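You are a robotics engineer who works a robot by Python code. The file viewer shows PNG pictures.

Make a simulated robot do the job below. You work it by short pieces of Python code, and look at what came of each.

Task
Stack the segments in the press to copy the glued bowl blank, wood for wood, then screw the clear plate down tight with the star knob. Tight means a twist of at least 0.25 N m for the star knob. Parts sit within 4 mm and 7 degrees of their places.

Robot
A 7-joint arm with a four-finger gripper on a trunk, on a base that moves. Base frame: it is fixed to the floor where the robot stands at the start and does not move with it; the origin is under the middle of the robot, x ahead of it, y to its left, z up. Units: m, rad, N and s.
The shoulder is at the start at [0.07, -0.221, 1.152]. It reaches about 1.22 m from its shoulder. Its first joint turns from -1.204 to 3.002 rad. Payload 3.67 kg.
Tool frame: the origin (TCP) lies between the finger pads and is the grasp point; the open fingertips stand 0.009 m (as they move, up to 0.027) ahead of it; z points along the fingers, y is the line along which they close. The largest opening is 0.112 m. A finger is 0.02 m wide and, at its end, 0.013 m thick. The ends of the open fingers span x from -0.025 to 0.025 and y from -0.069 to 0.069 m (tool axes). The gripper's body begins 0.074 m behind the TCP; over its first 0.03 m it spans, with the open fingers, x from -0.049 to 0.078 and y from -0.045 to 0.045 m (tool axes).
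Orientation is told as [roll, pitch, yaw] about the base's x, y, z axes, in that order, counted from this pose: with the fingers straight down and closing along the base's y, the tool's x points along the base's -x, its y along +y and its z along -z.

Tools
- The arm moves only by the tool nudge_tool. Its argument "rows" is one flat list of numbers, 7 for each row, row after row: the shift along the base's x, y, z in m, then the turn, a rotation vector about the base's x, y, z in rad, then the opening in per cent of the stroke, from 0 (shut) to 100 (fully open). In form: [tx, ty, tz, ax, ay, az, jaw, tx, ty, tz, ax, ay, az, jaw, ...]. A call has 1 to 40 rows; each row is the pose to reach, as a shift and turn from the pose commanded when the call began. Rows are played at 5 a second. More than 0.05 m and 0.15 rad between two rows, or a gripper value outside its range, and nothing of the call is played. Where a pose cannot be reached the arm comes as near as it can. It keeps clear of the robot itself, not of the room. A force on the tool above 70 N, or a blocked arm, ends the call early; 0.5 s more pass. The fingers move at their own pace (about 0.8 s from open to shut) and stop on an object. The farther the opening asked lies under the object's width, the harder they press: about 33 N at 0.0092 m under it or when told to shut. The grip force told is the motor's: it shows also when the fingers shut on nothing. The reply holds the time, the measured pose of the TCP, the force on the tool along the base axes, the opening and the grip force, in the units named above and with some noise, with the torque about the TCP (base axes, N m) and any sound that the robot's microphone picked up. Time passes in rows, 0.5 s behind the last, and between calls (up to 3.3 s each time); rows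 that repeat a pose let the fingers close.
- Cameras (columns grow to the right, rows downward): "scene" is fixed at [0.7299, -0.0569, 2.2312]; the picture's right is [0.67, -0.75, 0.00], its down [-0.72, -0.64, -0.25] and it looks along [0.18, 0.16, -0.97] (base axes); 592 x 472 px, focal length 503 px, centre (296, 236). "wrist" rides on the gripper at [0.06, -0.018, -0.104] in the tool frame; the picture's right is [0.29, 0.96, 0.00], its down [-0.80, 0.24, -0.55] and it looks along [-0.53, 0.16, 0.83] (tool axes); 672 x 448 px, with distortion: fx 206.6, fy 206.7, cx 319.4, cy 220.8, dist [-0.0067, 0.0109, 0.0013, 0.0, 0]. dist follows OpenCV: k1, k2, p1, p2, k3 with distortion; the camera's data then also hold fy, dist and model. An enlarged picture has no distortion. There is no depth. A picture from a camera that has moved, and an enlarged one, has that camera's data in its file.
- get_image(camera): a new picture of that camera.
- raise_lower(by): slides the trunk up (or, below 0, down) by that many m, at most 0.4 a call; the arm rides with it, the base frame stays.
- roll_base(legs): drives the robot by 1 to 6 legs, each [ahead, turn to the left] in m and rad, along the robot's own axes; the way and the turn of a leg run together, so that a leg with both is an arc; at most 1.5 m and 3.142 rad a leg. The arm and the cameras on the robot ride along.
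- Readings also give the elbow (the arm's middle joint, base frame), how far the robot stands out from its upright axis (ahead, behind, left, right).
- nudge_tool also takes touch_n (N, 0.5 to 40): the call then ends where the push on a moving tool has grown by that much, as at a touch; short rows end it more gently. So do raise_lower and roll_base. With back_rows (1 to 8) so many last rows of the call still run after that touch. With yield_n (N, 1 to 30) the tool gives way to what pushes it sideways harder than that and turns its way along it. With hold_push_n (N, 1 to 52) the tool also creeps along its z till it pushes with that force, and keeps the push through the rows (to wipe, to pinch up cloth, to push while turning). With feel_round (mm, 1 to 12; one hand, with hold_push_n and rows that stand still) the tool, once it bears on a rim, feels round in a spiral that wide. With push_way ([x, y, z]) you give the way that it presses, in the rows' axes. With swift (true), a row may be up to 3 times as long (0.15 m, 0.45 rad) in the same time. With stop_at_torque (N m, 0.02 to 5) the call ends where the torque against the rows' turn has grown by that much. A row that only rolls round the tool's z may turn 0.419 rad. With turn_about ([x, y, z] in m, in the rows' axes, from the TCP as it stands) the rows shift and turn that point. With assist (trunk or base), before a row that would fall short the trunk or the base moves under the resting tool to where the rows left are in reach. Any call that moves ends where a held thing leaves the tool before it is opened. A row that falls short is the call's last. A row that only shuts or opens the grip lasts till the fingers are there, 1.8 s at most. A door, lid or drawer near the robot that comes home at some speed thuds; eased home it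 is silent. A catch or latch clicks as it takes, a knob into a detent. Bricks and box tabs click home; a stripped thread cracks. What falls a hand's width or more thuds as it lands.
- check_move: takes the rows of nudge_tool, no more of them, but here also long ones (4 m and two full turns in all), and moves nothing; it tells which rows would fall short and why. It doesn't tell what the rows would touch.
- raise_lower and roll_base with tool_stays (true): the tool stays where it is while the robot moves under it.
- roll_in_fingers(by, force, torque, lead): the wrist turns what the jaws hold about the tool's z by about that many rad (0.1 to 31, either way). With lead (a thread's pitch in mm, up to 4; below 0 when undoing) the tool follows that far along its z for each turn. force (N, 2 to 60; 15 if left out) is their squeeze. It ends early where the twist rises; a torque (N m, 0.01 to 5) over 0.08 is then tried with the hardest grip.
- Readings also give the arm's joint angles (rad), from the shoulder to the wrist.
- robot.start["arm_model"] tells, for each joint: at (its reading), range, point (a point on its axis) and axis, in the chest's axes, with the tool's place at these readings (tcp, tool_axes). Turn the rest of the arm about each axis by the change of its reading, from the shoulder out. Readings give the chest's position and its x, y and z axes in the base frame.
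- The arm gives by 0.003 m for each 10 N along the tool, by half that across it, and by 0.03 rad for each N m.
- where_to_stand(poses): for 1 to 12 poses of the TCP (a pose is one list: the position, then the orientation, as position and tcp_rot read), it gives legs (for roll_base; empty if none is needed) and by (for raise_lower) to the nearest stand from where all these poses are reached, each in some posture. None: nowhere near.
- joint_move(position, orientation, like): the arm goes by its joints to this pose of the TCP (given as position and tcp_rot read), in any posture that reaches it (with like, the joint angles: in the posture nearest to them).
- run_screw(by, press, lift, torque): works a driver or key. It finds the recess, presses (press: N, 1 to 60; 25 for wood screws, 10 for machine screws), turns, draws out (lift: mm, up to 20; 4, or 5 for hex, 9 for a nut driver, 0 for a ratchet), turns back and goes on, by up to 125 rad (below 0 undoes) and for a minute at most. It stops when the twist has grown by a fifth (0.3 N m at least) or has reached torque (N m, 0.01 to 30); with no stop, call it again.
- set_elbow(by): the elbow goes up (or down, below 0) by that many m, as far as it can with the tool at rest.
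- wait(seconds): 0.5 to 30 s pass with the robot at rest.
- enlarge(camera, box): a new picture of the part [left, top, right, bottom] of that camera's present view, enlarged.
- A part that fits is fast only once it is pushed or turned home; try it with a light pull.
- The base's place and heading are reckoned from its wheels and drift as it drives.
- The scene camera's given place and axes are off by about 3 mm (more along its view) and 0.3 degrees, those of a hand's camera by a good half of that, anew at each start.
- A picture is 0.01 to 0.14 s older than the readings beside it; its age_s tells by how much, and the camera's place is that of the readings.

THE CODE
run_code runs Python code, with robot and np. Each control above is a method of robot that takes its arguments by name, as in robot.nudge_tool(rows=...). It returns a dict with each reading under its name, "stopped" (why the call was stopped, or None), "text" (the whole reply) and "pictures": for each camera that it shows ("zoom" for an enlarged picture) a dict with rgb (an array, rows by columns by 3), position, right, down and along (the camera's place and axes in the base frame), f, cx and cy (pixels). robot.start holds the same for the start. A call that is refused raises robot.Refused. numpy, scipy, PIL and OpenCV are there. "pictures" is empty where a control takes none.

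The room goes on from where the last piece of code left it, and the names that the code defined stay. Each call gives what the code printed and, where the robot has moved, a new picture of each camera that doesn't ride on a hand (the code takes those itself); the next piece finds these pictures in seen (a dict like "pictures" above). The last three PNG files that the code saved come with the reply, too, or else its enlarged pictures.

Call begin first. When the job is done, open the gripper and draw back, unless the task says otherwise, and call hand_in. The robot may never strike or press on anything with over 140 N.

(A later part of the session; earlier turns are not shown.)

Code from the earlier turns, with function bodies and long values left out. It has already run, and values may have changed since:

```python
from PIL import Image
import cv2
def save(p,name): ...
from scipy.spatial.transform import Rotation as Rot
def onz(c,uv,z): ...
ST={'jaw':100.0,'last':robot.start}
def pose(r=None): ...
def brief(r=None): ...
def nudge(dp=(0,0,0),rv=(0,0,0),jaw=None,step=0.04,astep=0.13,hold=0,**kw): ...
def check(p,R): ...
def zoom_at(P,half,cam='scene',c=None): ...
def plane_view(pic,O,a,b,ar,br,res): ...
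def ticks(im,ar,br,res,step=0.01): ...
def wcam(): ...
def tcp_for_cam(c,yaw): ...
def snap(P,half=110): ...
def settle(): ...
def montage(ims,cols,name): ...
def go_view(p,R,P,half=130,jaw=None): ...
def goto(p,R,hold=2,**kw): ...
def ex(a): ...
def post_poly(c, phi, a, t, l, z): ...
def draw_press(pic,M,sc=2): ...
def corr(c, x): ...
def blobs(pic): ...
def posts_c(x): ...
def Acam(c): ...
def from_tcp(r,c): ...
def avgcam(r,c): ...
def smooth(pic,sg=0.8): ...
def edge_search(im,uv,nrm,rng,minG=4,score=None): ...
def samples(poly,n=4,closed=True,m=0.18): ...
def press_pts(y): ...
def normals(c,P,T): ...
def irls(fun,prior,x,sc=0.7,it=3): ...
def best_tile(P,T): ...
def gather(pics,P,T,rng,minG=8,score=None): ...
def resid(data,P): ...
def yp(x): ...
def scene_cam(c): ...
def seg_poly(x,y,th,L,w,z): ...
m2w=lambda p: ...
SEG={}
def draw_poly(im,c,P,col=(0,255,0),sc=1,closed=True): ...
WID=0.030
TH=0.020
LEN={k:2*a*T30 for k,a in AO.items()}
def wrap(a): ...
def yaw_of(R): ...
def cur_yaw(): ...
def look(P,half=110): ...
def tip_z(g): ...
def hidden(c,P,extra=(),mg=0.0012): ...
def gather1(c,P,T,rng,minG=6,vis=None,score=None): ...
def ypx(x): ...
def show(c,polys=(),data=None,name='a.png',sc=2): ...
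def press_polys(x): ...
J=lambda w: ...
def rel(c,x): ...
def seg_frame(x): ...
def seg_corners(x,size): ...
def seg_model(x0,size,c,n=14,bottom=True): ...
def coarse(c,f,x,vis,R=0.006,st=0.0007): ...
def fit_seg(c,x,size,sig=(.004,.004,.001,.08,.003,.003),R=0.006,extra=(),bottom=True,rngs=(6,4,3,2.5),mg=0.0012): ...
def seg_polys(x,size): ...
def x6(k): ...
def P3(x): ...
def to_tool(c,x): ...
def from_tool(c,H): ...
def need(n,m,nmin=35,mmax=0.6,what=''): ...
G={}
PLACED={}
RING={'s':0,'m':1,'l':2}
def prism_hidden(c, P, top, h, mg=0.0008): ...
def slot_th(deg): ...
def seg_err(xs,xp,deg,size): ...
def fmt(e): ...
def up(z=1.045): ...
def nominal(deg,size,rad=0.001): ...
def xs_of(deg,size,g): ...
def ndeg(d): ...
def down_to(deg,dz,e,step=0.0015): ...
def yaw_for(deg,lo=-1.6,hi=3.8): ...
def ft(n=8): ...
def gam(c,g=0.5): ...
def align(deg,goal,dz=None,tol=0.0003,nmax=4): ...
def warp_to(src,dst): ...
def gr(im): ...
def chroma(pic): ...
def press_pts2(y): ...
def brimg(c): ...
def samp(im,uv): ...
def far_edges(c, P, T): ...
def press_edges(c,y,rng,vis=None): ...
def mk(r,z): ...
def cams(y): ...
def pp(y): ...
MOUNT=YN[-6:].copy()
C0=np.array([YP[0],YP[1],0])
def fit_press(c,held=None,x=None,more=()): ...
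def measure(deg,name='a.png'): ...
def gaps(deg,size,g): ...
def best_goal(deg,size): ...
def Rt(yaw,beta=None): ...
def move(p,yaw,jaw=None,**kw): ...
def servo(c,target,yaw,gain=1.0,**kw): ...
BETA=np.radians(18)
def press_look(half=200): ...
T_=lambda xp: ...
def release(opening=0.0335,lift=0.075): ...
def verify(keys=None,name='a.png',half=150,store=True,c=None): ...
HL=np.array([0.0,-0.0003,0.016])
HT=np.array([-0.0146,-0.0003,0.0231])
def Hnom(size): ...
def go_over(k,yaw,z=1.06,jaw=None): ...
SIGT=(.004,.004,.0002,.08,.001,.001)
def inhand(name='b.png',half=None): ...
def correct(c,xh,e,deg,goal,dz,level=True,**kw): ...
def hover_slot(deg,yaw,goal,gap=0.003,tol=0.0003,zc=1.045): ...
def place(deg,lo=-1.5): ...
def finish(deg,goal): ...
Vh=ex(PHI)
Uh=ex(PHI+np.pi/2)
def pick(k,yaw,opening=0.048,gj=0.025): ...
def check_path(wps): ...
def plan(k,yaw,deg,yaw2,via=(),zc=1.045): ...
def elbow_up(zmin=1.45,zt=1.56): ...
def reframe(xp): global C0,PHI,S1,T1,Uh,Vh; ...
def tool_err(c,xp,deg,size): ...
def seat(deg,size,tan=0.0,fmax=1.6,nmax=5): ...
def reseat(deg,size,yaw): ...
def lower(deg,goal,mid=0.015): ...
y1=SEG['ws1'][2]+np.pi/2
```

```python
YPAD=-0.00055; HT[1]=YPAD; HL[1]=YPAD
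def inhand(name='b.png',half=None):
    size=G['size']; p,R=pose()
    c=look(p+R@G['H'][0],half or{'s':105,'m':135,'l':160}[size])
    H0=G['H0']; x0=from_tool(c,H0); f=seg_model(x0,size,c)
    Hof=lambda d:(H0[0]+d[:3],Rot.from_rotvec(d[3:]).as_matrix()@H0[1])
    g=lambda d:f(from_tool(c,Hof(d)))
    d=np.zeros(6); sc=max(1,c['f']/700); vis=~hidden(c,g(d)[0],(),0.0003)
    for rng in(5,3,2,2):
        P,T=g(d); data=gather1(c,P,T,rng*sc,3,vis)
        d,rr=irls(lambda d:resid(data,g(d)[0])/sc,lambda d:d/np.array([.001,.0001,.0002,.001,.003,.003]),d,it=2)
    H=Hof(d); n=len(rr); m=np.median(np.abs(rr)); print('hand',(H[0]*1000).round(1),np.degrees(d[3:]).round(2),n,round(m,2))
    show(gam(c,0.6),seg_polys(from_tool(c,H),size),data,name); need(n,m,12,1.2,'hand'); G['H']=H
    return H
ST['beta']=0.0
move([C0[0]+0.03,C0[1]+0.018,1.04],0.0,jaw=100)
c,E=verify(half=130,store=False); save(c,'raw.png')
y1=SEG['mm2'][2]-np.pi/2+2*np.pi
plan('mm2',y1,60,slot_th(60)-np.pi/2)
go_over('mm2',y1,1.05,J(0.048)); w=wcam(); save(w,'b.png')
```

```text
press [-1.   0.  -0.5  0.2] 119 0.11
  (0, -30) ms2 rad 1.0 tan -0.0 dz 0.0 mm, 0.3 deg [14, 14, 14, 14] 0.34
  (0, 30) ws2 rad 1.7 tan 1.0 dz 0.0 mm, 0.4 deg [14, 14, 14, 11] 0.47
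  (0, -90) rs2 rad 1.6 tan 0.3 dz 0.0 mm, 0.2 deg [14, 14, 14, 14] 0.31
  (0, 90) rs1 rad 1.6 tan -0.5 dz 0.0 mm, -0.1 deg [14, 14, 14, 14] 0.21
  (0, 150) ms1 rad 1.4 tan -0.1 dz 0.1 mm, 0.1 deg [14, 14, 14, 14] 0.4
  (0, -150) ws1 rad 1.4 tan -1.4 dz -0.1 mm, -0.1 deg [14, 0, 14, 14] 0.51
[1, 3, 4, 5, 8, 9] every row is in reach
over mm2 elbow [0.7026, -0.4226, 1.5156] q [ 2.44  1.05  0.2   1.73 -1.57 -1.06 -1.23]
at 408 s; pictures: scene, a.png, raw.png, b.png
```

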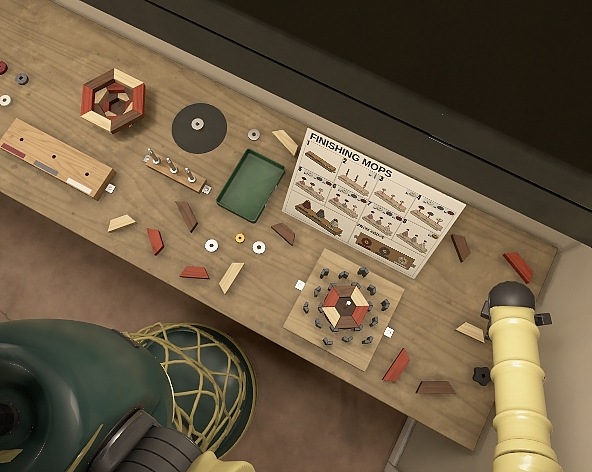

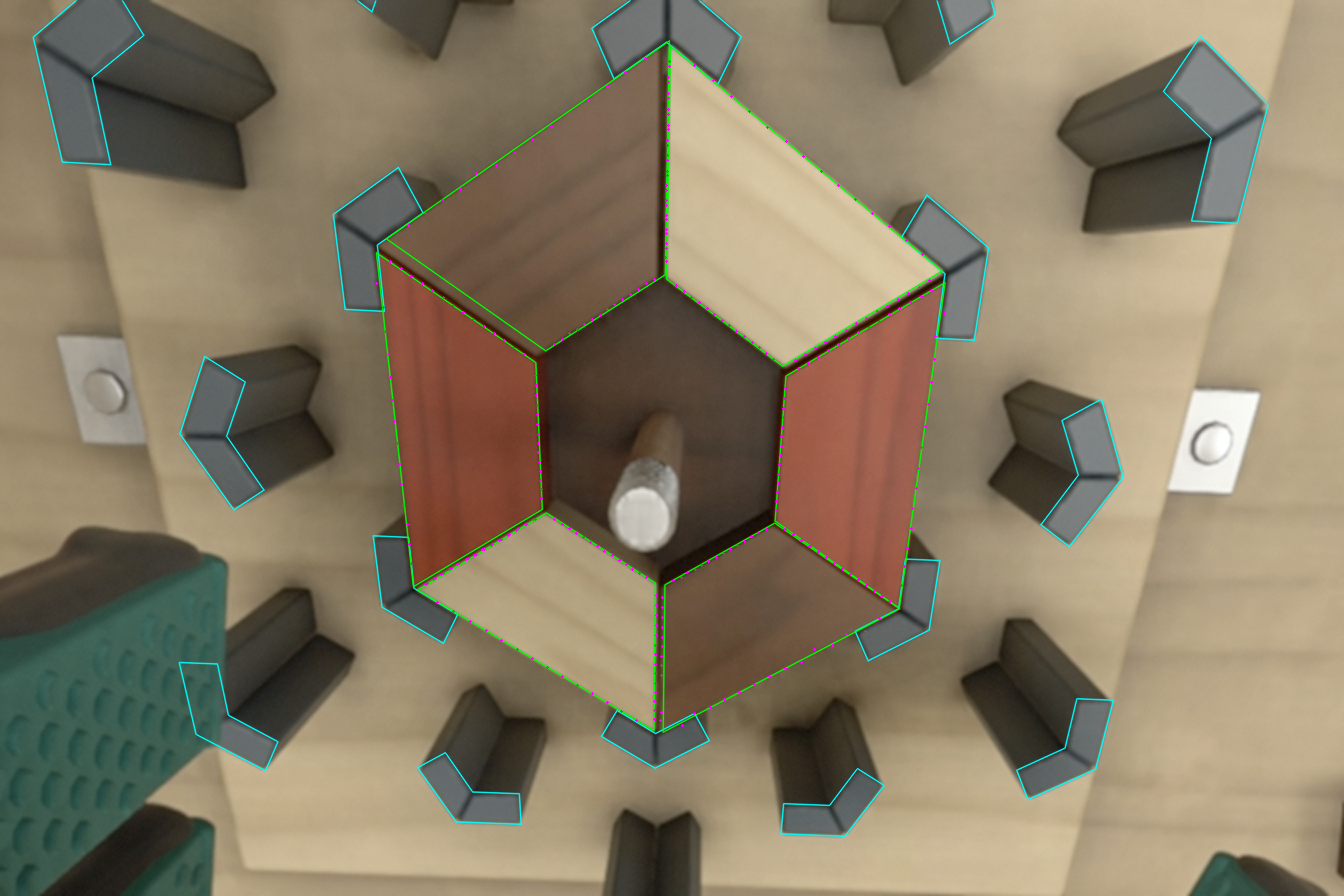

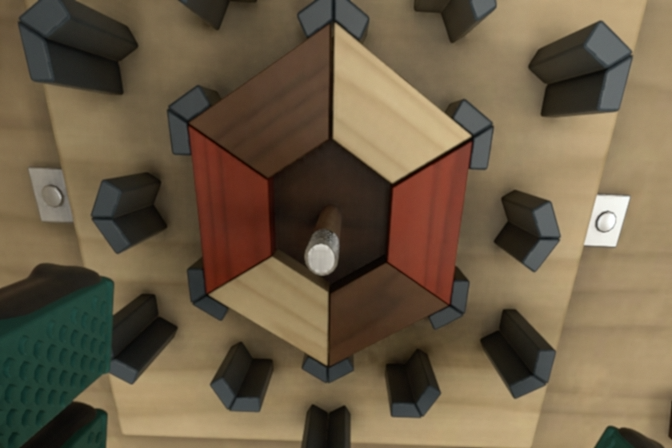

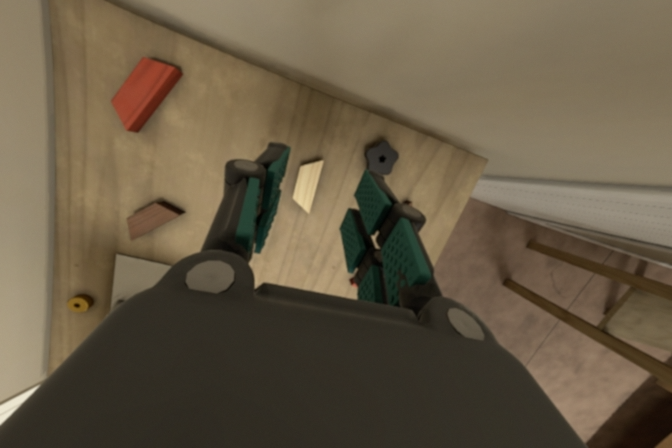

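```python
wc=corr(avgcam(ST['last'],w),MOUNT)
Q=onz(wc,[[180,35],[340,101],[487,158]],0.84); print('bench end u',Q@Uh,Q@Vh)
for z in(0.0,0.1): Q=onz(wc,[[490,176],[580,181],[665,185],[480,197],[600,228]],z); print(z,Q@Uh,Q@Vh)
pick('mm2',y1); up(1.06); print(ST['last']['elbow'])
place(60);
```

```text
bench end u [-0.7297 -0.7293 -0.7324] [1.1895 0.9746 0.717 ]
0.0 [-0.9045 -1.0555 -1.1907 -0.774  -0.8405] [-0.0948 -0.6686 -1.1939 -0.1018 -1.0127]
0.1 [-0.8813 -1.0193 -1.1429 -0.7619 -0.8227] [-0.0006 -0.5253 -1.0056 -0.007  -0.8399]
t 409.4 p [1.106, -0.3519, 0.9503] rot [0.005, 0.311, 1.861] F [0.1, -0.4, -0.1] T [0.01, 0.01, 0.0] w 0.0484 g 0.2 q [2.22, 1.02, 0.23, 1.67, -1.61, -0.91, -1.17] stop None
elbow [0.7446, -0.4064, 1.4806]
hover [ 1.104  -0.3447  0.86   -2.8521] 56 0.33 off [ 0.3  0.1 64.3]
low [ 1.1033 -0.3455  0.86   -2.8534] 48 0.47 off [-0.4  0.2 17.8]
down [ 1.1041 -0.3451  0.86   -2.8537] 39 0.2 off [-0.3  0.3  1. ]
t 414.4 p [1.1058, -0.3511, 0.8878] rot [0.006, 0.315, 1.861] F [-0.7, -0.2, 0.3] T [-0.01, 0.02, 0.03] w 0.0301 g 15.3 q [2.07, 0.99, 0.27, 1.62, -1.65, -0.82, -1.11] stop None
H0 [-14.7  -0.6  24.1]
hand [-14.3  -0.6  24.1] [-0.    0.    0.01] 25 0.11
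[0.697, -0.4301, 1.5152]
goal [ 0.5 -0. ] 0.0 gaps [1.  1.  1.3 1.3 0.6 0.6 0.6 0.6]
elbow [0.7953, -0.2892, 1.5948]
hand [-15.9  -0.5  24. ] [ 0.   -0.01 -0.01] 28 0.29
t 425.9 p [0.9336, 0.0079, 0.9717] rot [0.003, 0.31, -0.271] F [-0.5, 0.8, -0.5] T [0.02, 0.01, 0.04] w 0.0301 g 16.0 q [2.21, 0.68, 0.33, 2.06, -0.95, -0.77, 1.06] stop None
   rad 1.9 tan -4.0 dz 34.2 mm, 0.5 deg | tilt [-0.2 -0.3] press [-0.8  0.4 -1.8 -0. ] 88 0.13
   rad 0.6 tan -0.8 dz 22.8 mm, -0.0 deg | tilt [ 0.3 -0.1] press [-1.1  0.3 -1.3  0.6] 84 0.18
   rad 0.1 tan 0.1 dz 23.5 mm, -0.0 deg | tilt [ 0.2 -0. ] press [-1.1  0.8 -1.3 -0. ] 84 0.15
   rad 0.0 tan 0.1 dz 23.5 mm, -0.1 deg | tilt [ 0.2 -0. ] press [-1.1  0.7 -1.2 -0. ] 84 0.16
   rad 0.6 tan -0.3 dz 22.7 mm, -0.0 deg | tilt [ 0.2 -0. ] press [-1.4  0.1 -1.4 -0.4] 84 0.17
   rad 0.6 tan -0.4 dz 22.6 mm, -0.1 deg | tilt [ 0.2 -0. ] press [-1.4  0.1 -1.  -0.3] 84 0.15
   rad 0.8 tan 0.3 dz 23.1 mm, -0.0 deg | tilt [ 0.2 -0. ] press [-0.4 -0.7 -0.5  0.4] 88 0.14
   rad 0.8 tan 0.2 dz 23.0 mm, -0.0 deg | tilt [ 0.2 -0. ] press [-0.4 -0.6 -0.3  0.4] 88 0.16
   rad 0.5 tan 0.2 dz 14.5 mm, -0.0 deg | tilt [ 0.2 -0. ] press [-0.4  0.  -0.8  0.5] 76 0.14
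   rad -0.0 tan 0.4 dz 3.5 mm, -0.0 deg | tilt [ 0.2 -0. ] press [-0.6  0.4 -0.8  1.4] 74 0.16
[-0.55, -1.54, -0.06]
   rad 1.4 tan -0.1 dz 3.2 mm, 0.1 deg | tilt [ 0.3 -0. ] press [-1.2 -0.3 -1.   0.1] 78 0.13
   rad 1.3 tan -0.5 dz 0.3 mm, 0.1 deg | tilt [ 0.3 -0.1] press [-1.1  0.1 -0.9  0.8] 79 0.16
   rad 1.3 tan -0.4 dz 0.4 mm, 0.0 deg | tilt [ 0.2 -0.2] press [-1.   0.3 -1.   1.5] 79 0.15
    seat f=0.8
   rad 1.4 tan -0.3 dz 0.5 mm, 0.1 deg | tilt [ 0.3 -0.2] press [-1.   0.3 -1.4  1.4] 79 0.19
    seat f=2.9
t 439.9 p [0.9289, 0.0084, 0.9393] rot [-0.006, 0.314, -0.28] F [-0.3, -3.2, 0.1] T [-0.05, -0.01, 0.07] w 0.0301 g 15.9 q [2.14, 0.66, 0.33, 2.04, -0.98, -0.73, 1.08] stop None
released 0.0353 [0.4, -0.64, 0.39]
t 444.3 p [0.9292, 0.0101, 1.0148] rot [0.001, 0.309, -0.278] F [-0.1, -0.7, 0.0] T [0.02, 0.01, 0.03] w 0.0353 g 0.1 q [2.29, 0.69, 0.33, 2.09, -0.92, -0.83, 1.07] stop None
press [-1.   0.5 -0.6  0.7] 109 0.13
  (1, 60) mm2 rad 1.3 tan -0.5 dz 0.1 mm, 0.1 deg [14, 13, 0, 14] 0.41
at 444 s; pictures: scene, b.png, a.png
```

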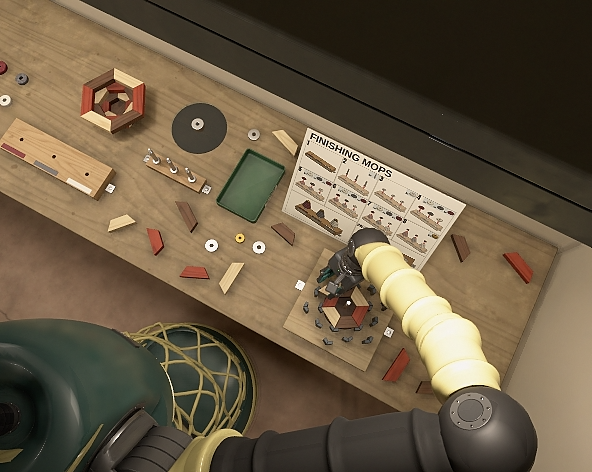

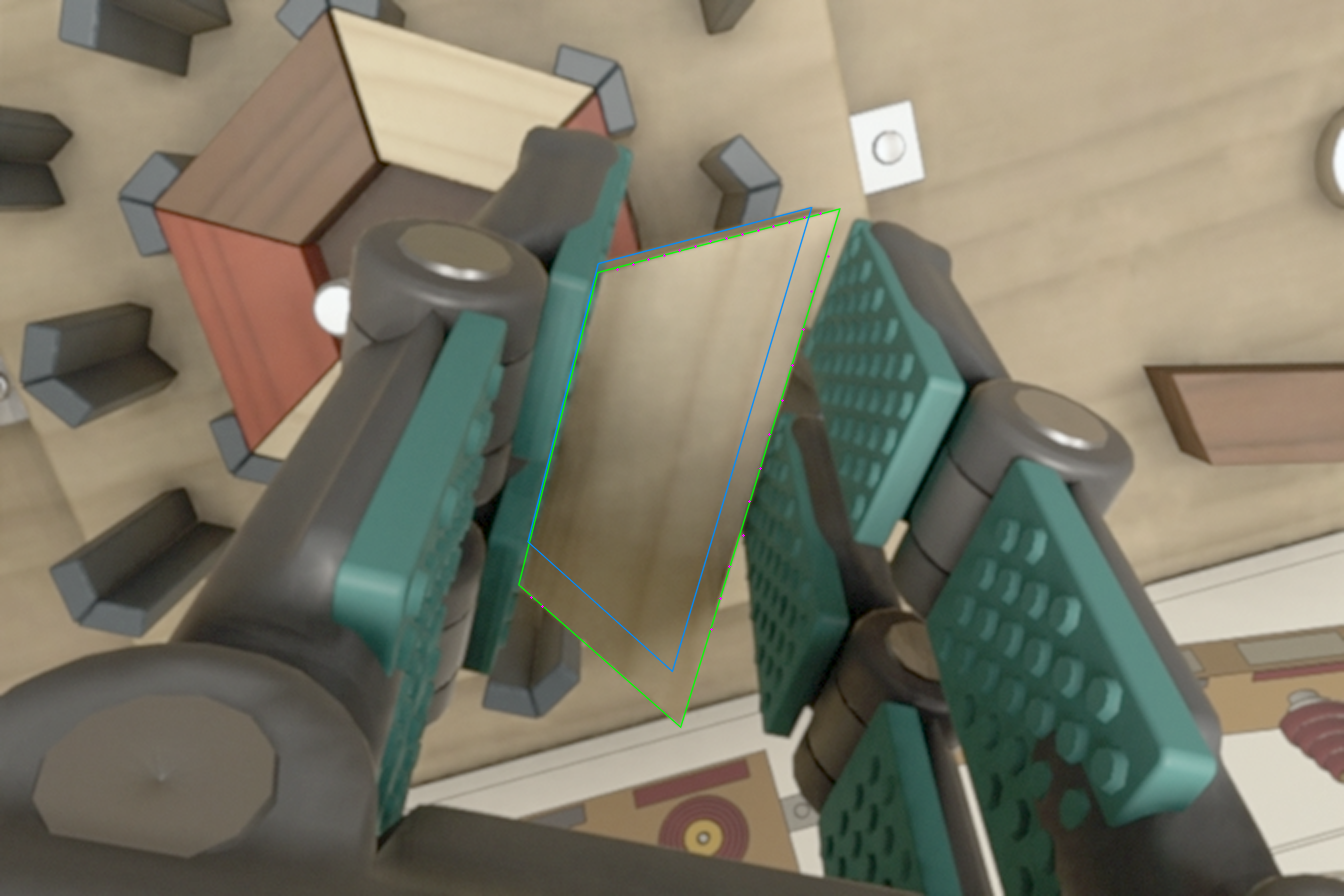

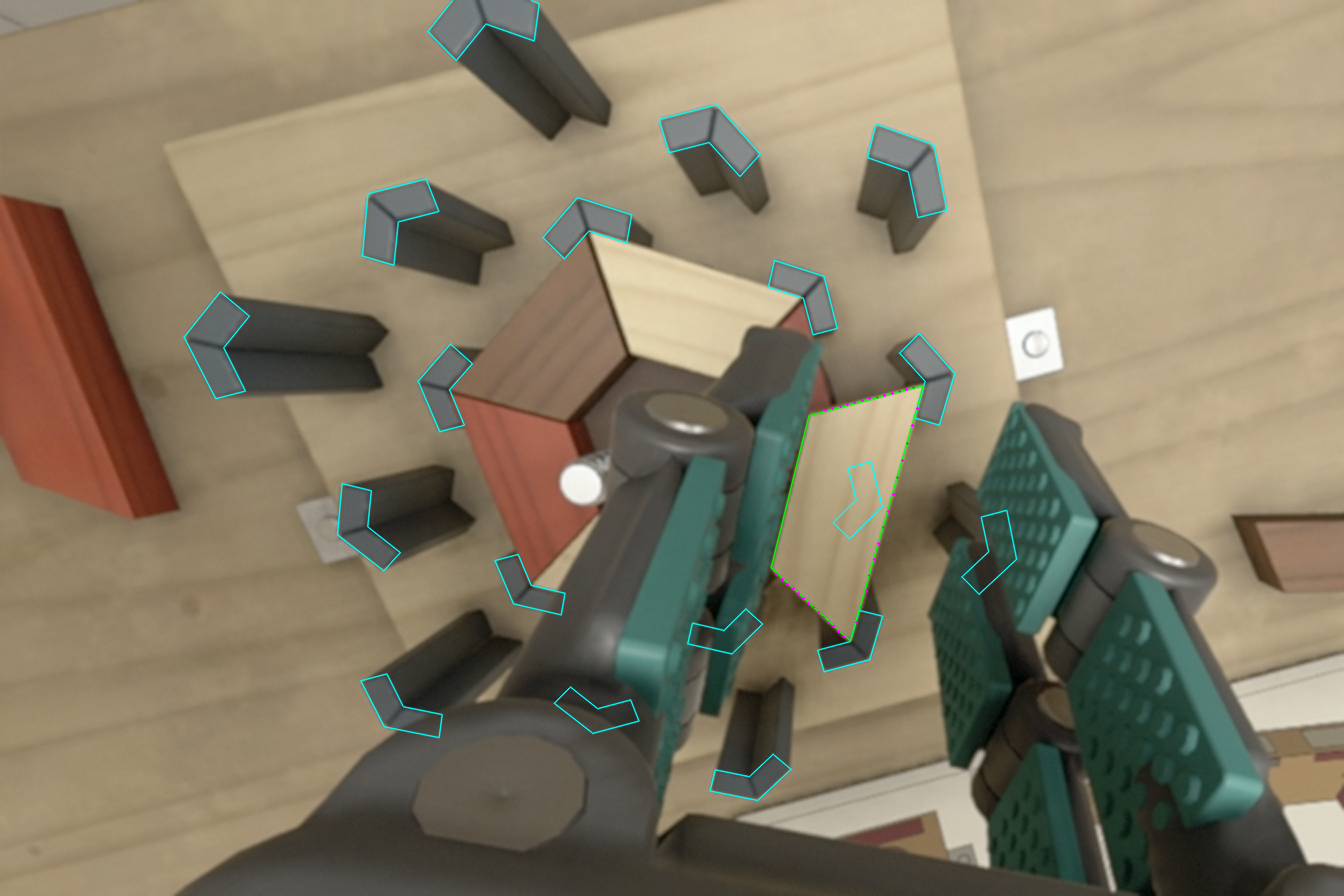

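```python
def seg_model(x0,size,c,n=14,bottom=True):
    top,bot=seg_corners(x0,size); cen=top.mean(0); up_=seg_frame(x0)[1][:,2]
    Q=seg_poly(0,0,0,LEN[size],WID,0); Qb=Q-[0,0,TH]
    P,T=samples(Q,n,m=0.08); P=[P];T=[T]
    if bottom:
      for i in range(4):
        a,b=top[i],top[(i+1)%4]; nn=np.cross(b-a,up_); nn/=np.linalg.norm(nn)
        if nn@(a-cen)<0: nn=-nn
        v=c['position']-(a+b)/2
        if nn@v/np.linalg.norm(v)>0.035:
            p_,t_=samples(Qb[[i,(i+1)%4]],10,closed=False,m=0.12);P.append(p_);T.append(t_)
    P=np.vstack(P);T=np.vstack(T)
    def f(x):
        C,B=seg_frame(x); return C+P@B.T,T@B.T
    return f
def edge_score(c,P,T):
    uv,n=normals(c,P,T); H_,W_=c['sm'].shape[:2]
    return np.sqrt(np.linalg.norm(samp(c['sm'],uv+n*1.2)-samp(c['sm'],uv-n*1.2),axis=1)).mean()
_fs=fit_seg
def fit_seg(c,x,size,sig=SIGT,R=0.006,extra=(),bottom=True,rngs=None,mg=0.0012):
    if rngs is None:
        x=_fs(c,x,size,sig,R,extra,bottom,(5,3),mg)[0]
        return _fs(c,x,size,sig,0.0021,extra,bottom,(2.5,2,2),mg)
    return _fs(c,x,size,sig,R,extra,bottom,rngs,mg)
def inhand(name='b.png',half=None):
    size=G['size']; p,R=pose()
    c=look(p+R@G['H'][0],half or{'s':105,'m':125,'l':150}[size])
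    H0=G['H0']; x0=from_tool(c,H0); f=seg_model(x0,size,c)
    Hof=lambda d:(H0[0]+d[:3],Rot.from_rotvec(d[3:]).as_matrix()@H0[1])
    g=lambda d:f(from_tool(c,Hof(d)))
    d=np.zeros(6); vis=~hidden(c,g(d)[0],(),0.0003); tv=H0[1][:,1]
    ss=np.arange(-0.0025,0.00251,0.0002); sc_=[edge_score(c,*[a[vis] for a in g(np.r_[tv*s,0,0,0])]) for s in ss]
    d[:3]=tv*ss[int(np.argmax(sc_))]; dq=d.copy()
    for rng in(2.5,2,2):
        P,T=g(d); data=gather1(c,P,T,rng,3,vis)
        d,rr=irls(lambda d:resid(data,g(d)[0]),lambda d:(d-dq)/np.array([.001,.0001,.0002,.001,.003,.003]),d,it=2)
    H=Hof(d); n=len(rr); m=np.median(np.abs(rr)); print('hand',(H[0]*1000).round(1),np.degrees(d[3:]).round(2),n,round(m,2))
    show(gam(c,0.6),seg_polys(from_tool(c,H),size),data,name); need(n,m,12,1.2,'hand'); G['H']=H
    return H
y1=SEG['wm1'][2]-np.pi/2+2*np.pi
plan('wm1',y1,120,slot_th(120)-np.pi/2)
up(1.06); go_over('wm1',y1,1.06); G['careful']=True; pick('wm1',y1,0.043); G['careful']=False; up(1.06); print(ST['last']['elbow'])
```

```text
[1, 3, 4, 5, 6, 7] every row is in reach
over wm1 elbow [0.8942, -0.0883, 1.5819] q [ 2.14  0.32  0.74  2.   -1.26 -1.14 -0.1 ]
t 453.9 p [0.9696, 0.2082, 0.9506] rot [0.005, 0.309, 1.57] F [0.0, 0.1, -0.3] T [0.0, -0.02, -0.01] w 0.0432 g 0.0 q [1.99, 0.25, 0.66, 1.94, -1.37, -1.03, -0.02] stop None
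elbow [0.9295, -0.0429, 1.5178]
hover [ 0.9708  0.2134  0.8599 -3.1405] 66 0.35 off [-0.6  1.  63.9]
low [ 0.9701  0.2117  0.8598 -3.1442] 54 0.51 off [-0.9  0.8 18.4]
down [ 0.9704  0.2125  0.8599 -3.1583] 43 0.53 off [ 0.2 -0.8  0.1]
t 459.6 p [0.9712, 0.2054, 0.8863] rot [-0.004, 0.317, 1.568] F [0.8, 1.1, 0.0] T [-0.02, 0.01, 0.02] w 0.03 g 12.9 q [1.89, 0.22, 0.63, 1.88, -1.46, -0.98, 0.03] stop None
H0 [-15.5  -0.6  22.9]
hand [-15.9  -0.6  22.8] [-0.   -0.08 -0.05] 36 0.4
[0.8891, -0.0792, 1.5835]
at 463 s; pictures: scene, a.png, b.png
```

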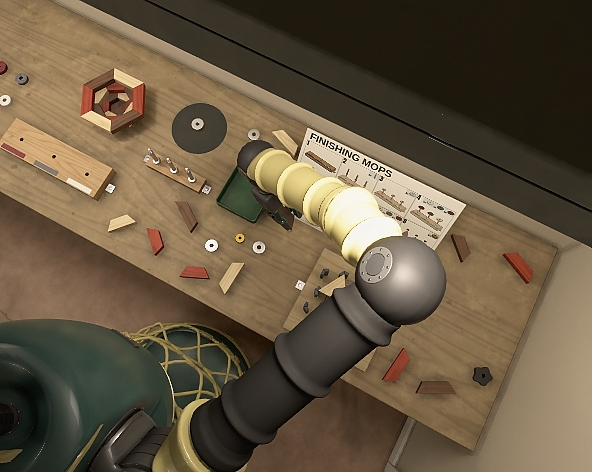

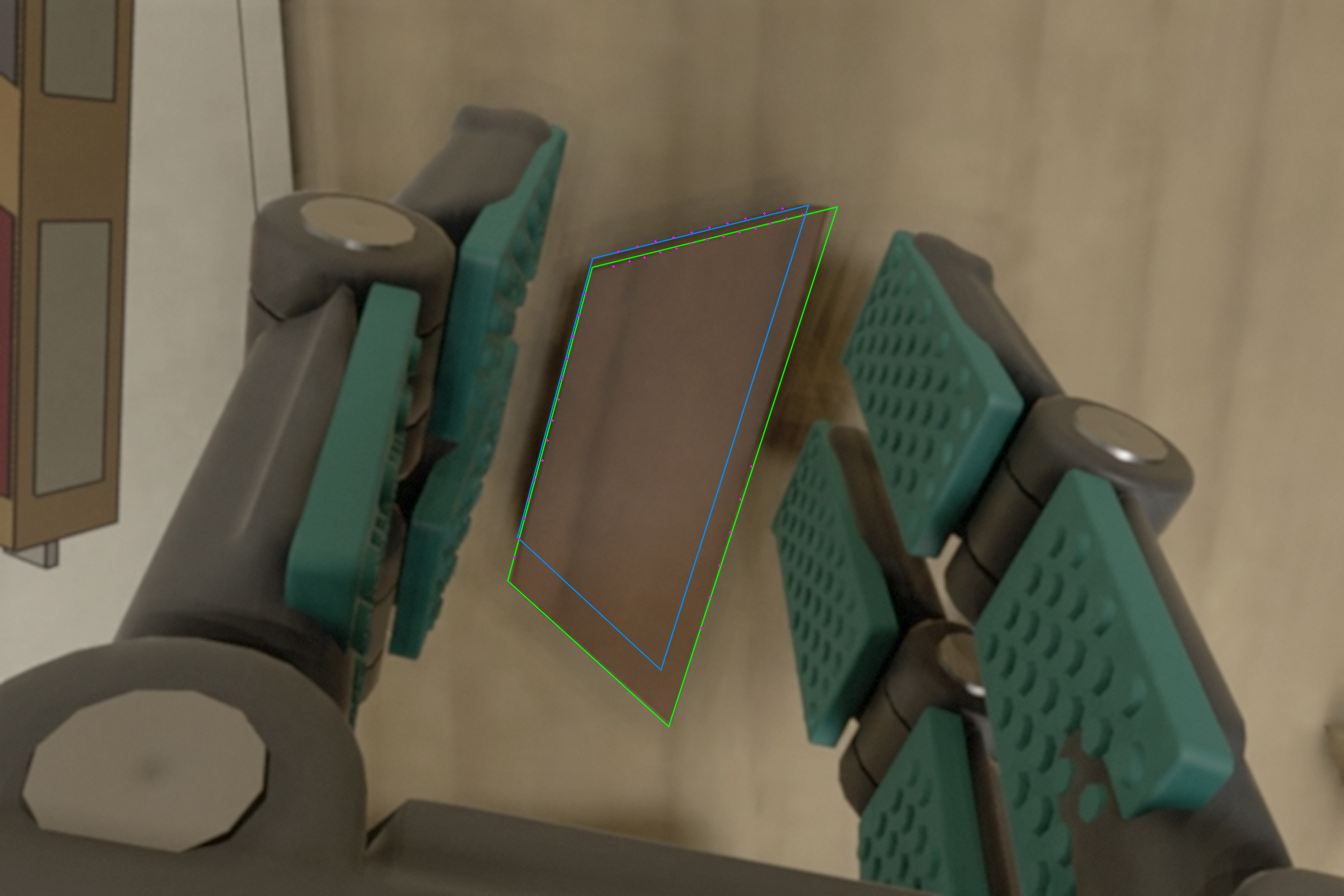

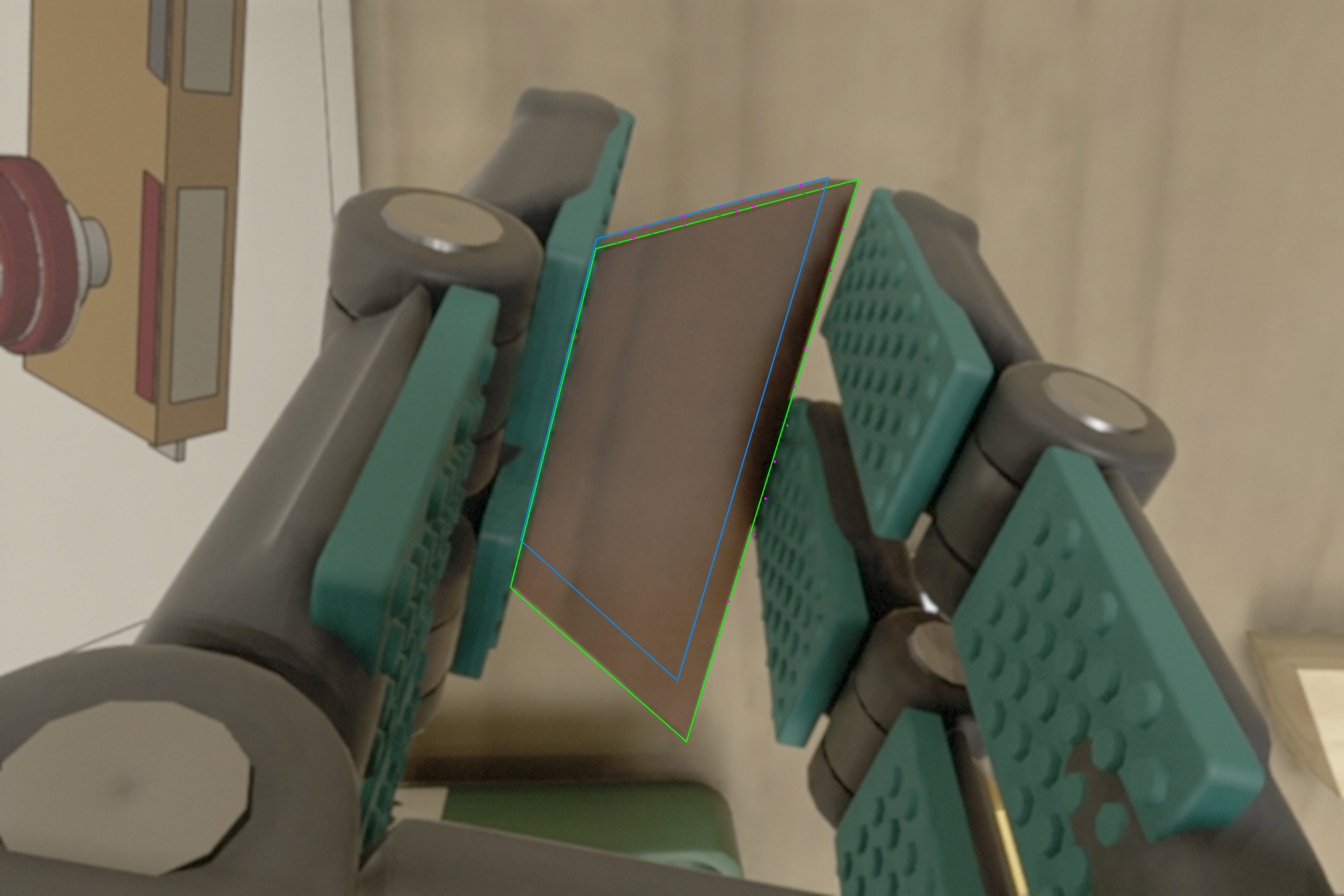

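```python
def hidden(c,P,extra=(),mg=0.0012):
    o=c['tR'].T@(c['position']-c['tp']); Q=(P-c['tp'])@c['tR']; g=c['g']; tz=tip_z(g)
    boxes=[((-0.04,-0.045,-0.2),(0.021,0.045,-0.071)),((-0.04,-0.045,-0.2),(0.029,0.045,-0.08)),((-0.03,0.019,-0.09),(0.028,0.038,-0.07)),((-0.03,-0.038,-0.09),(0.028,-0.019,-0.07))]
    for s in(1,-1):
        for xa_,xb_ in((0.003,0.027),(-0.027,-0.003)):
            for y0,y1,z0,z1 in((g/2,g/2+0.014,tz-0.02,tz),(g/2,g/2+0.018,tz-0.045,tz-0.018),(g/2+0.004,g/2+0.022,tz-0.059,tz-0.041),(min(g/2+0.004,0.02),max(g/2+0.02,0.036),-0.085,tz-0.055)):
                ys=sorted((s*y0,s*y1)); boxes.append(((xa_,ys[0],z0),(xb_,ys[1],z1)))
    boxes+=list(extra)
    D=Q-o; D[np.abs(D)<1e-9]=1e-9; h=np.zeros(len(P),bool)
    for lo,hi in boxes:
        t0=(np.array(lo)-mg-o)/D;t1=(np.array(hi)+mg-o)/D
        tn=np.minimum(t0,t1).max(1);tf=np.maximum(t0,t1).min(1)
        h|=(tn<tf)&(tn<1)&(tf>0)
    return h
place(120);
```

```text
goal [ 0.3 -0.2] -0.0 gaps [1.2 1.2 1.2 1.5 0.7 0.7 1.1 1.1]
elbow [0.7965, -0.2888, 1.5908]
hand [-16.   -0.5  23.1] [0.   0.11 0.02] 49 0.79
t 469.4 p [0.8734, -0.0145, 0.9721] rot [-0.008, 0.312, 0.767] F [0.2, 0.2, -0.9] T [-0.02, -0.01, 0.05] w 0.03 g 13.0 q [2.2, 0.66, 0.38, 2.22, -1.36, -0.95, 0.5] stop None
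   rad 0.2 tan -0.2 dz 34.2 mm, 0.1 deg | tilt [ 0.5 -0.2] press [-2.1 -0.3 -1.5  1.1] 98 0.15
   rad 0.4 tan -0.9 dz 22.9 mm, 0.1 deg | tilt [-0.1 -0.2] press [-1.7  0.  -1.3  0.8] 98 0.14
   rad 0.4 tan -0.5 dz 23.0 mm, 0.1 deg | tilt [-0.1  0.3] press [-1.7  0.2 -0.1  0.6] 100 0.14
   rad 0.5 tan -0.4 dz 23.1 mm, 0.1 deg | tilt [-0.1  0.3] press [-1.7  0.2 -0.6  0.6] 99 0.13
   rad 0.6 tan -0.8 dz 14.4 mm, 0.1 deg | tilt [-0.1  0.3] press [-1.2 -0.   0.   0.7] 90 0.14
   rad 0.9 tan -0.2 dz 4.2 mm, 0.1 deg | tilt [-0.1  0.3] press [-1.7 -0.5 -1.4  0.6] 90 0.16
   rad 0.7 tan -0.6 dz 1.1 mm, 0.1 deg | tilt [-0.1  0.2] press [-1.  -0.7 -0.4  0.5] 88 0.19
   rad 0.8 tan -0.2 dz 1.2 mm, 0.1 deg | tilt [-0.1  0.3] press [-0.2 -0.6 -0.6  0.3] 89 0.22
    seat f=-0.1
   rad 1.1 tan -0.7 dz 1.1 mm, 0.1 deg | tilt [-0.1  0.3] press [-0.3 -0.3 -0.6  0.9] 89 0.2
    seat f=0.7
   rad 1.4 tan -0.5 dz 1.6 mm, 0.0 deg | tilt [-0.1  0.3] press [-0.4 -0.4 -1.5  0.9] 89 0.13
    seat f=1.1
   rad 1.4 tan -0.4 dz 1.3 mm, -0.0 deg | tilt [-0.   0.3] press [-1.3 -0.9 -1.2  0.3] 89 0.13
    seat f=1.8
t 480.7 p [0.875, -0.0139, 0.9392] rot [0.0, 0.319, 0.768] F [0.7, -1.6, 0.9] T [-0.05, -0.05, -0.02] w 0.03 g 13.0 q [2.12, 0.64, 0.38, 2.19, -1.4, -0.92, 0.52] stop None
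released 0.0351 [0.26, -0.34, 0.1]
t 485.1 p [0.874, -0.0134, 1.0153] rot [0.002, 0.319, 0.768] F [0.1, 0.3, 0.0] T [-0.02, 0.01, 0.03] w 0.0351 g 0.0 q [2.27, 0.68, 0.39, 2.24, -1.3, -1.01, 0.45] stop None
press [-1.7 -0.9 -0.7  0.8] 116 0.13
  (1, 60) mm2 rad 1.6 tan -0.5 dz 0.0 mm, 0.1 deg [5, 0, 0, 0] 0.1
  (1, 120) wm1 rad 1.5 tan -0.9 dz -0.0 mm, 0.4 deg [13, 13, 0, 0] 0.23
at 485 s; pictures: scene, b.png, a.png
```

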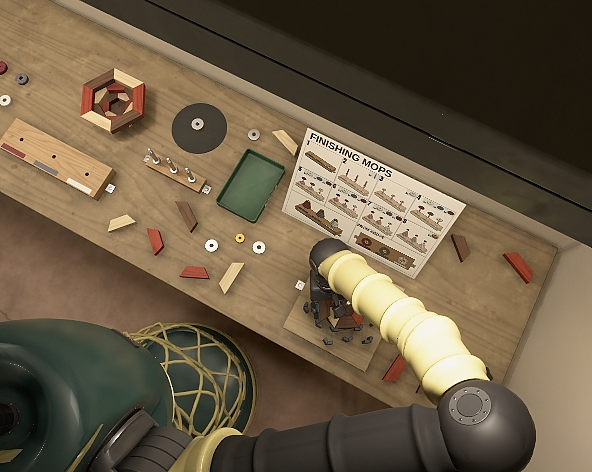

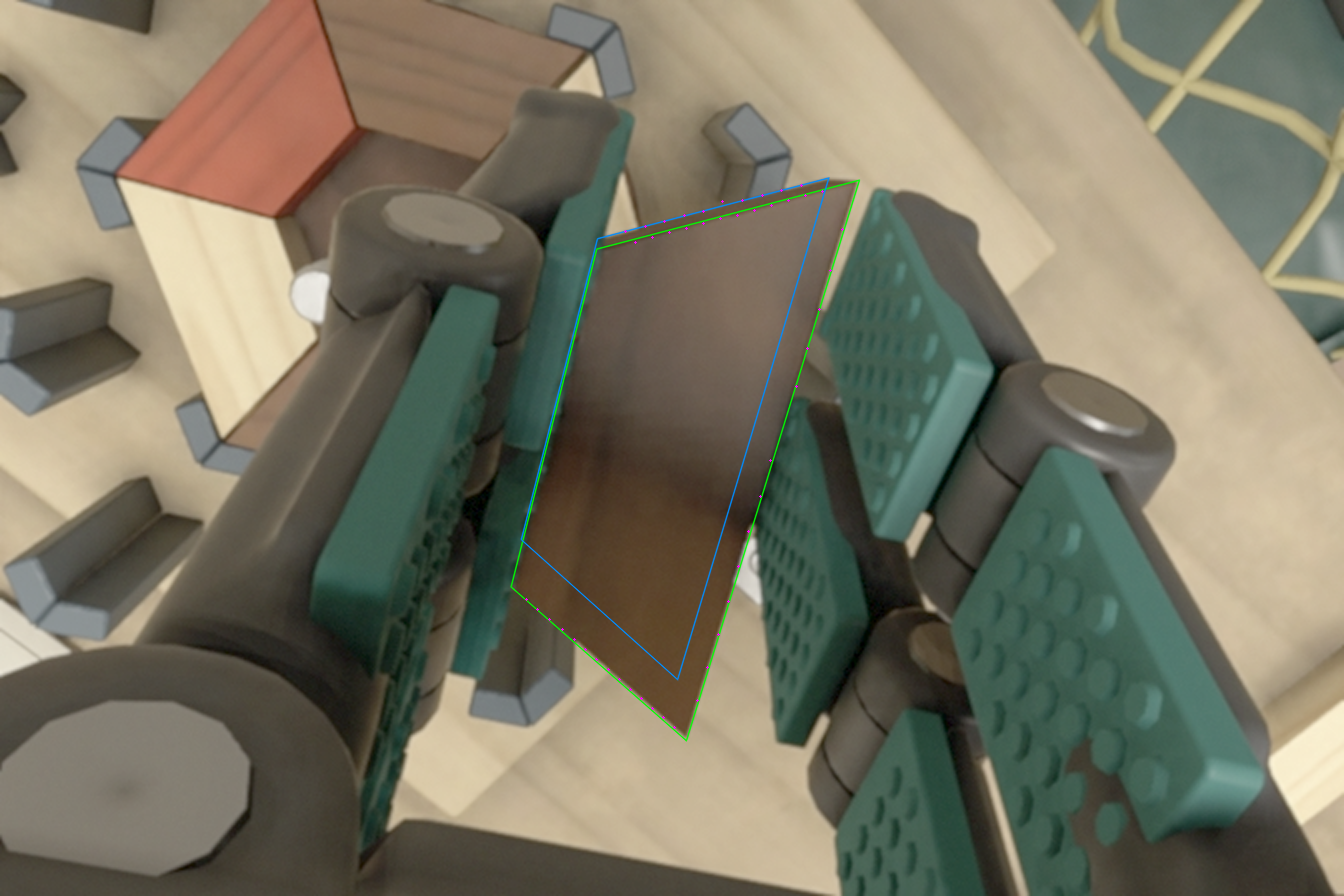

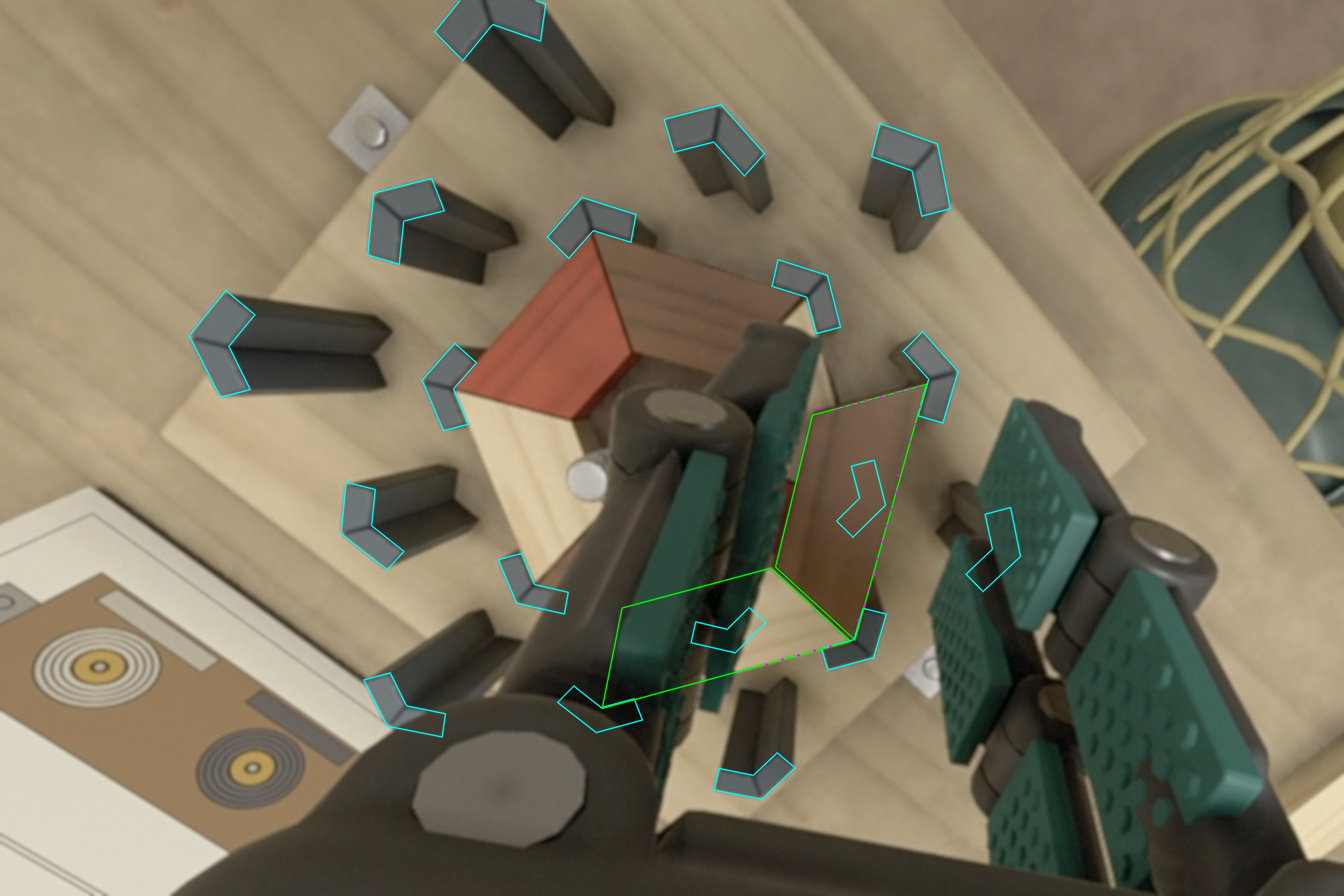

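```python
import os
PLACED[(1,120)]=('wm1',xs_of(120,'m',(0.0015,-0.0007,0.002)))
_show=show; QUIET={'on':True}; LASTIM={}
def show(c,polys=(),data=None,name='a.png',sc=2):
    im=_show(c,polys,data,None,sc)
    if name:
        LASTIM[name]=im
        if not QUIET['on']: Image.fromarray(im).save(name)
    return im
def out(*names):
    for n in names: Image.fromarray(LASTIM[n]).save(n)
def small(*names):
    montage([cv2.resize(LASTIM[n],(896,597),interpolation=cv2.INTER_AREA) for n in names],2,'m.png')
def cycle(k,y1,deg,lo=-1.5,opening=0.048,via=(),careful=False,zc=1.06):
    try:
        up(zc); 
        for p,y in via: move(p,y)
        go_over(k,y1,zc); G['careful']=careful; pick(k,y1,opening); G['careful']=False; up(zc); print('elbow',ST['last']['elbow'])
        for p,y in via[::-1]: move(p,y)
        place(deg,lo)
    finally: small('b.png','a.png')
y1=SEG['rm2'][2]+np.pi/2
plan('rm2',y1,0,slot_th(0)+np.pi/2,zc=1.06)
cycle('rm2',y1,0)
```

```text
[1, 3, 4, 5, 8, 9] every row is in reach
over rm2 elbow [0.796, 0.0771, 1.7085] q [ 2.42 -0.02  0.63  2.41 -0.6  -0.13  2.17]
t 491.3 p [0.7153, 0.3253, 0.9525] rot [-0.001, 0.306, -0.907] F [-0.4, 1.3, -0.3] T [-0.02, 0.02, 0.01] w 0.0484 g 0.0 q [2.24, -0.21, 0.49, 2.34, -0.63, 0.09, 2.15] stop None
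elbow [0.83, 0.1744, 1.6283]
hover [ 0.7176  0.3226  0.86   -2.4759] 56 0.3 off [ 1.6 -3.2 66.5]
low [ 0.7181  0.3226  0.8599 -2.479 ] 56 0.36 off [ 1.2  0.8 17.2]
down [ 0.7179  0.3222  0.8599 -2.4833] 53 0.45 off [0.7 0.6 0.2]
t 496.4 p [0.7133, 0.33, 0.8865] rot [0.003, 0.312, -0.909] F [0.5, -0.1, -0.5] T [0.01, -0.02, 0.02] w 0.0299 g 12.7 q [2.13, -0.31, 0.4, 2.28, -0.68, 0.21, 2.2] stop None
H0 [-14.8  -0.6  23.2]
hand [-13.9  -0.6  23.5] [ 0.   -0.03  0.05] 42 0.28
elbow [0.7978, 0.0804, 1.709]
goal [ 0.6 -0.2] -0.0 gaps [0.9 0.8 1.  1.4 0.8 0.7 0.5 0.5]
elbow [0.804, -0.2945, 1.5759]
hand [-14.1  -0.6  23.6] [ 0.   -0.03  0.04] 42 0.34
t 508.6 p [0.9791, -0.0425, 0.9721] rot [-0.001, 0.31, 1.814] F [0.0, 0.1, -0.3] T [0.02, -0.02, 0.01] w 0.0299 g 13.1 q [2.16, 0.72, 0.43, 2.14, -1.71, -1.02, -0.4] stop None
   rad 1.2 tan -1.0 dz 34.4 mm, -0.3 deg | tilt [-0.   0.5] press [-0.4 -0.3  1.8  0.8] 88 0.15
   rad 1.6 tan -1.1 dz 22.3 mm, 0.3 deg | tilt [-0.2  0.1] press [-1.3  0.1 -0.2  0.1] 93 0.15
   rad 0.8 tan 0.6 dz 22.9 mm, -0.2 deg | tilt [ 0.3 -0.1] press [ 0.1 -0.3  1.  -0.2] 91 0.14
   rad 0.8 tan 0.4 dz 22.9 mm, -0.2 deg | tilt [ 0.3 -0.1] press [ 0.  -0.2  1.  -0.2] 91 0.18
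   rad 0.3 tan -1.1 dz 23.2 mm, 0.3 deg | tilt [ 0.2 -0.2] press [-0.  -0.4  0.4  0.4] 89 0.18
   rad -0.0 tan -0.8 dz 22.7 mm, -0.2 deg | tilt [ 0.2 -0.1] press [-0.5 -0.2  0.1  0.5] 90 0.16
   rad 0.5 tan 0.1 dz 23.2 mm, -0.2 deg | tilt [ 0.2 -0.2] press [-1.   0.5  0.3 -0. ] 91 0.15
   rad 0.5 tan 0.1 dz 23.2 mm, -0.2 deg | tilt [ 0.2 -0.2] press [-1.   0.4  0.4 -0.1] 91 0.17
   rad 0.7 tan -0.5 dz 15.0 mm, -0.2 deg | tilt [ 0.2 -0.1] press [-0.2 -1.3 -0.3  0.1] 95 0.11
   rad 0.5 tan -0.1 dz 3.4 mm, -0.2 deg | tilt [ 0.2 -0.1] press [-0.6 -0.6  0.8 -0.4] 95 0.14
[-0.15, 0.05, -0.19]
   rad 1.5 tan -0.2 dz 2.7 mm, 0.3 deg | tilt [ 0.3 -0.1] press [-0.8 -0.7 -0.6  0.2] 95 0.21
   rad 1.4 tan -0.3 dz 1.1 mm, 0.3 deg | tilt [ 0.4 -0. ] press [-0.9 -0.7  0.   0.6] 95 0.19
   rad 1.4 tan -0.2 dz 1.1 mm, 0.3 deg | tilt [ 0.4 -0. ] press [-0.8 -0.6 -0.3  0.6] 95 0.17
    seat f=-0.2
   rad 1.8 tan -0.2 dz 1.6 mm, 0.2 deg | tilt [ 0.4 -0.1] press [ 0.1 -1.1 -0.4  1. ] 95 0.14
    seat f=1.8
t 522.2 p [0.979, -0.0428, 0.9397] rot [0.006, 0.322, 1.823] F [-1.5, -0.1, -0.9] T [0.0, 0.08, -0.08] w 0.0299 g 13.8 q [2.09, 0.69, 0.43, 2.11, -1.75, -1.0, -0.37] stop None
released 0.0352 [-0.82, -0.48, -0.01]
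t 526.9 p [0.979, -0.0424, 1.0146] rot [0.006, 0.322, 1.823] F [-0.4, 1.1, -0.5] T [-0.02, 0.03, 0.04] w 0.0352 g 0.1 q [2.24, 0.72, 0.44, 2.16, -1.64, -1.07, -0.46] stop None
press [-0.3 -0.9  0.8  0.3] 100 0.15
  (1, 60) mm2 rad 1.7 tan 0.0 dz 0.0 mm, 0.0 deg [13, 0, 6, 14] 0.09
  (1, 120) wm1 rad 1.5 tan -0.7 dz 0.0 mm, 0.1 deg [0, 0, 0, 0] 9
  (1, 0) rm2 rad 1.3 tan 0.3 dz 0.0 mm, 0.1 deg [0, 0, 14, 14] 0.11
at 527 s; pictures: scene, m.png
```

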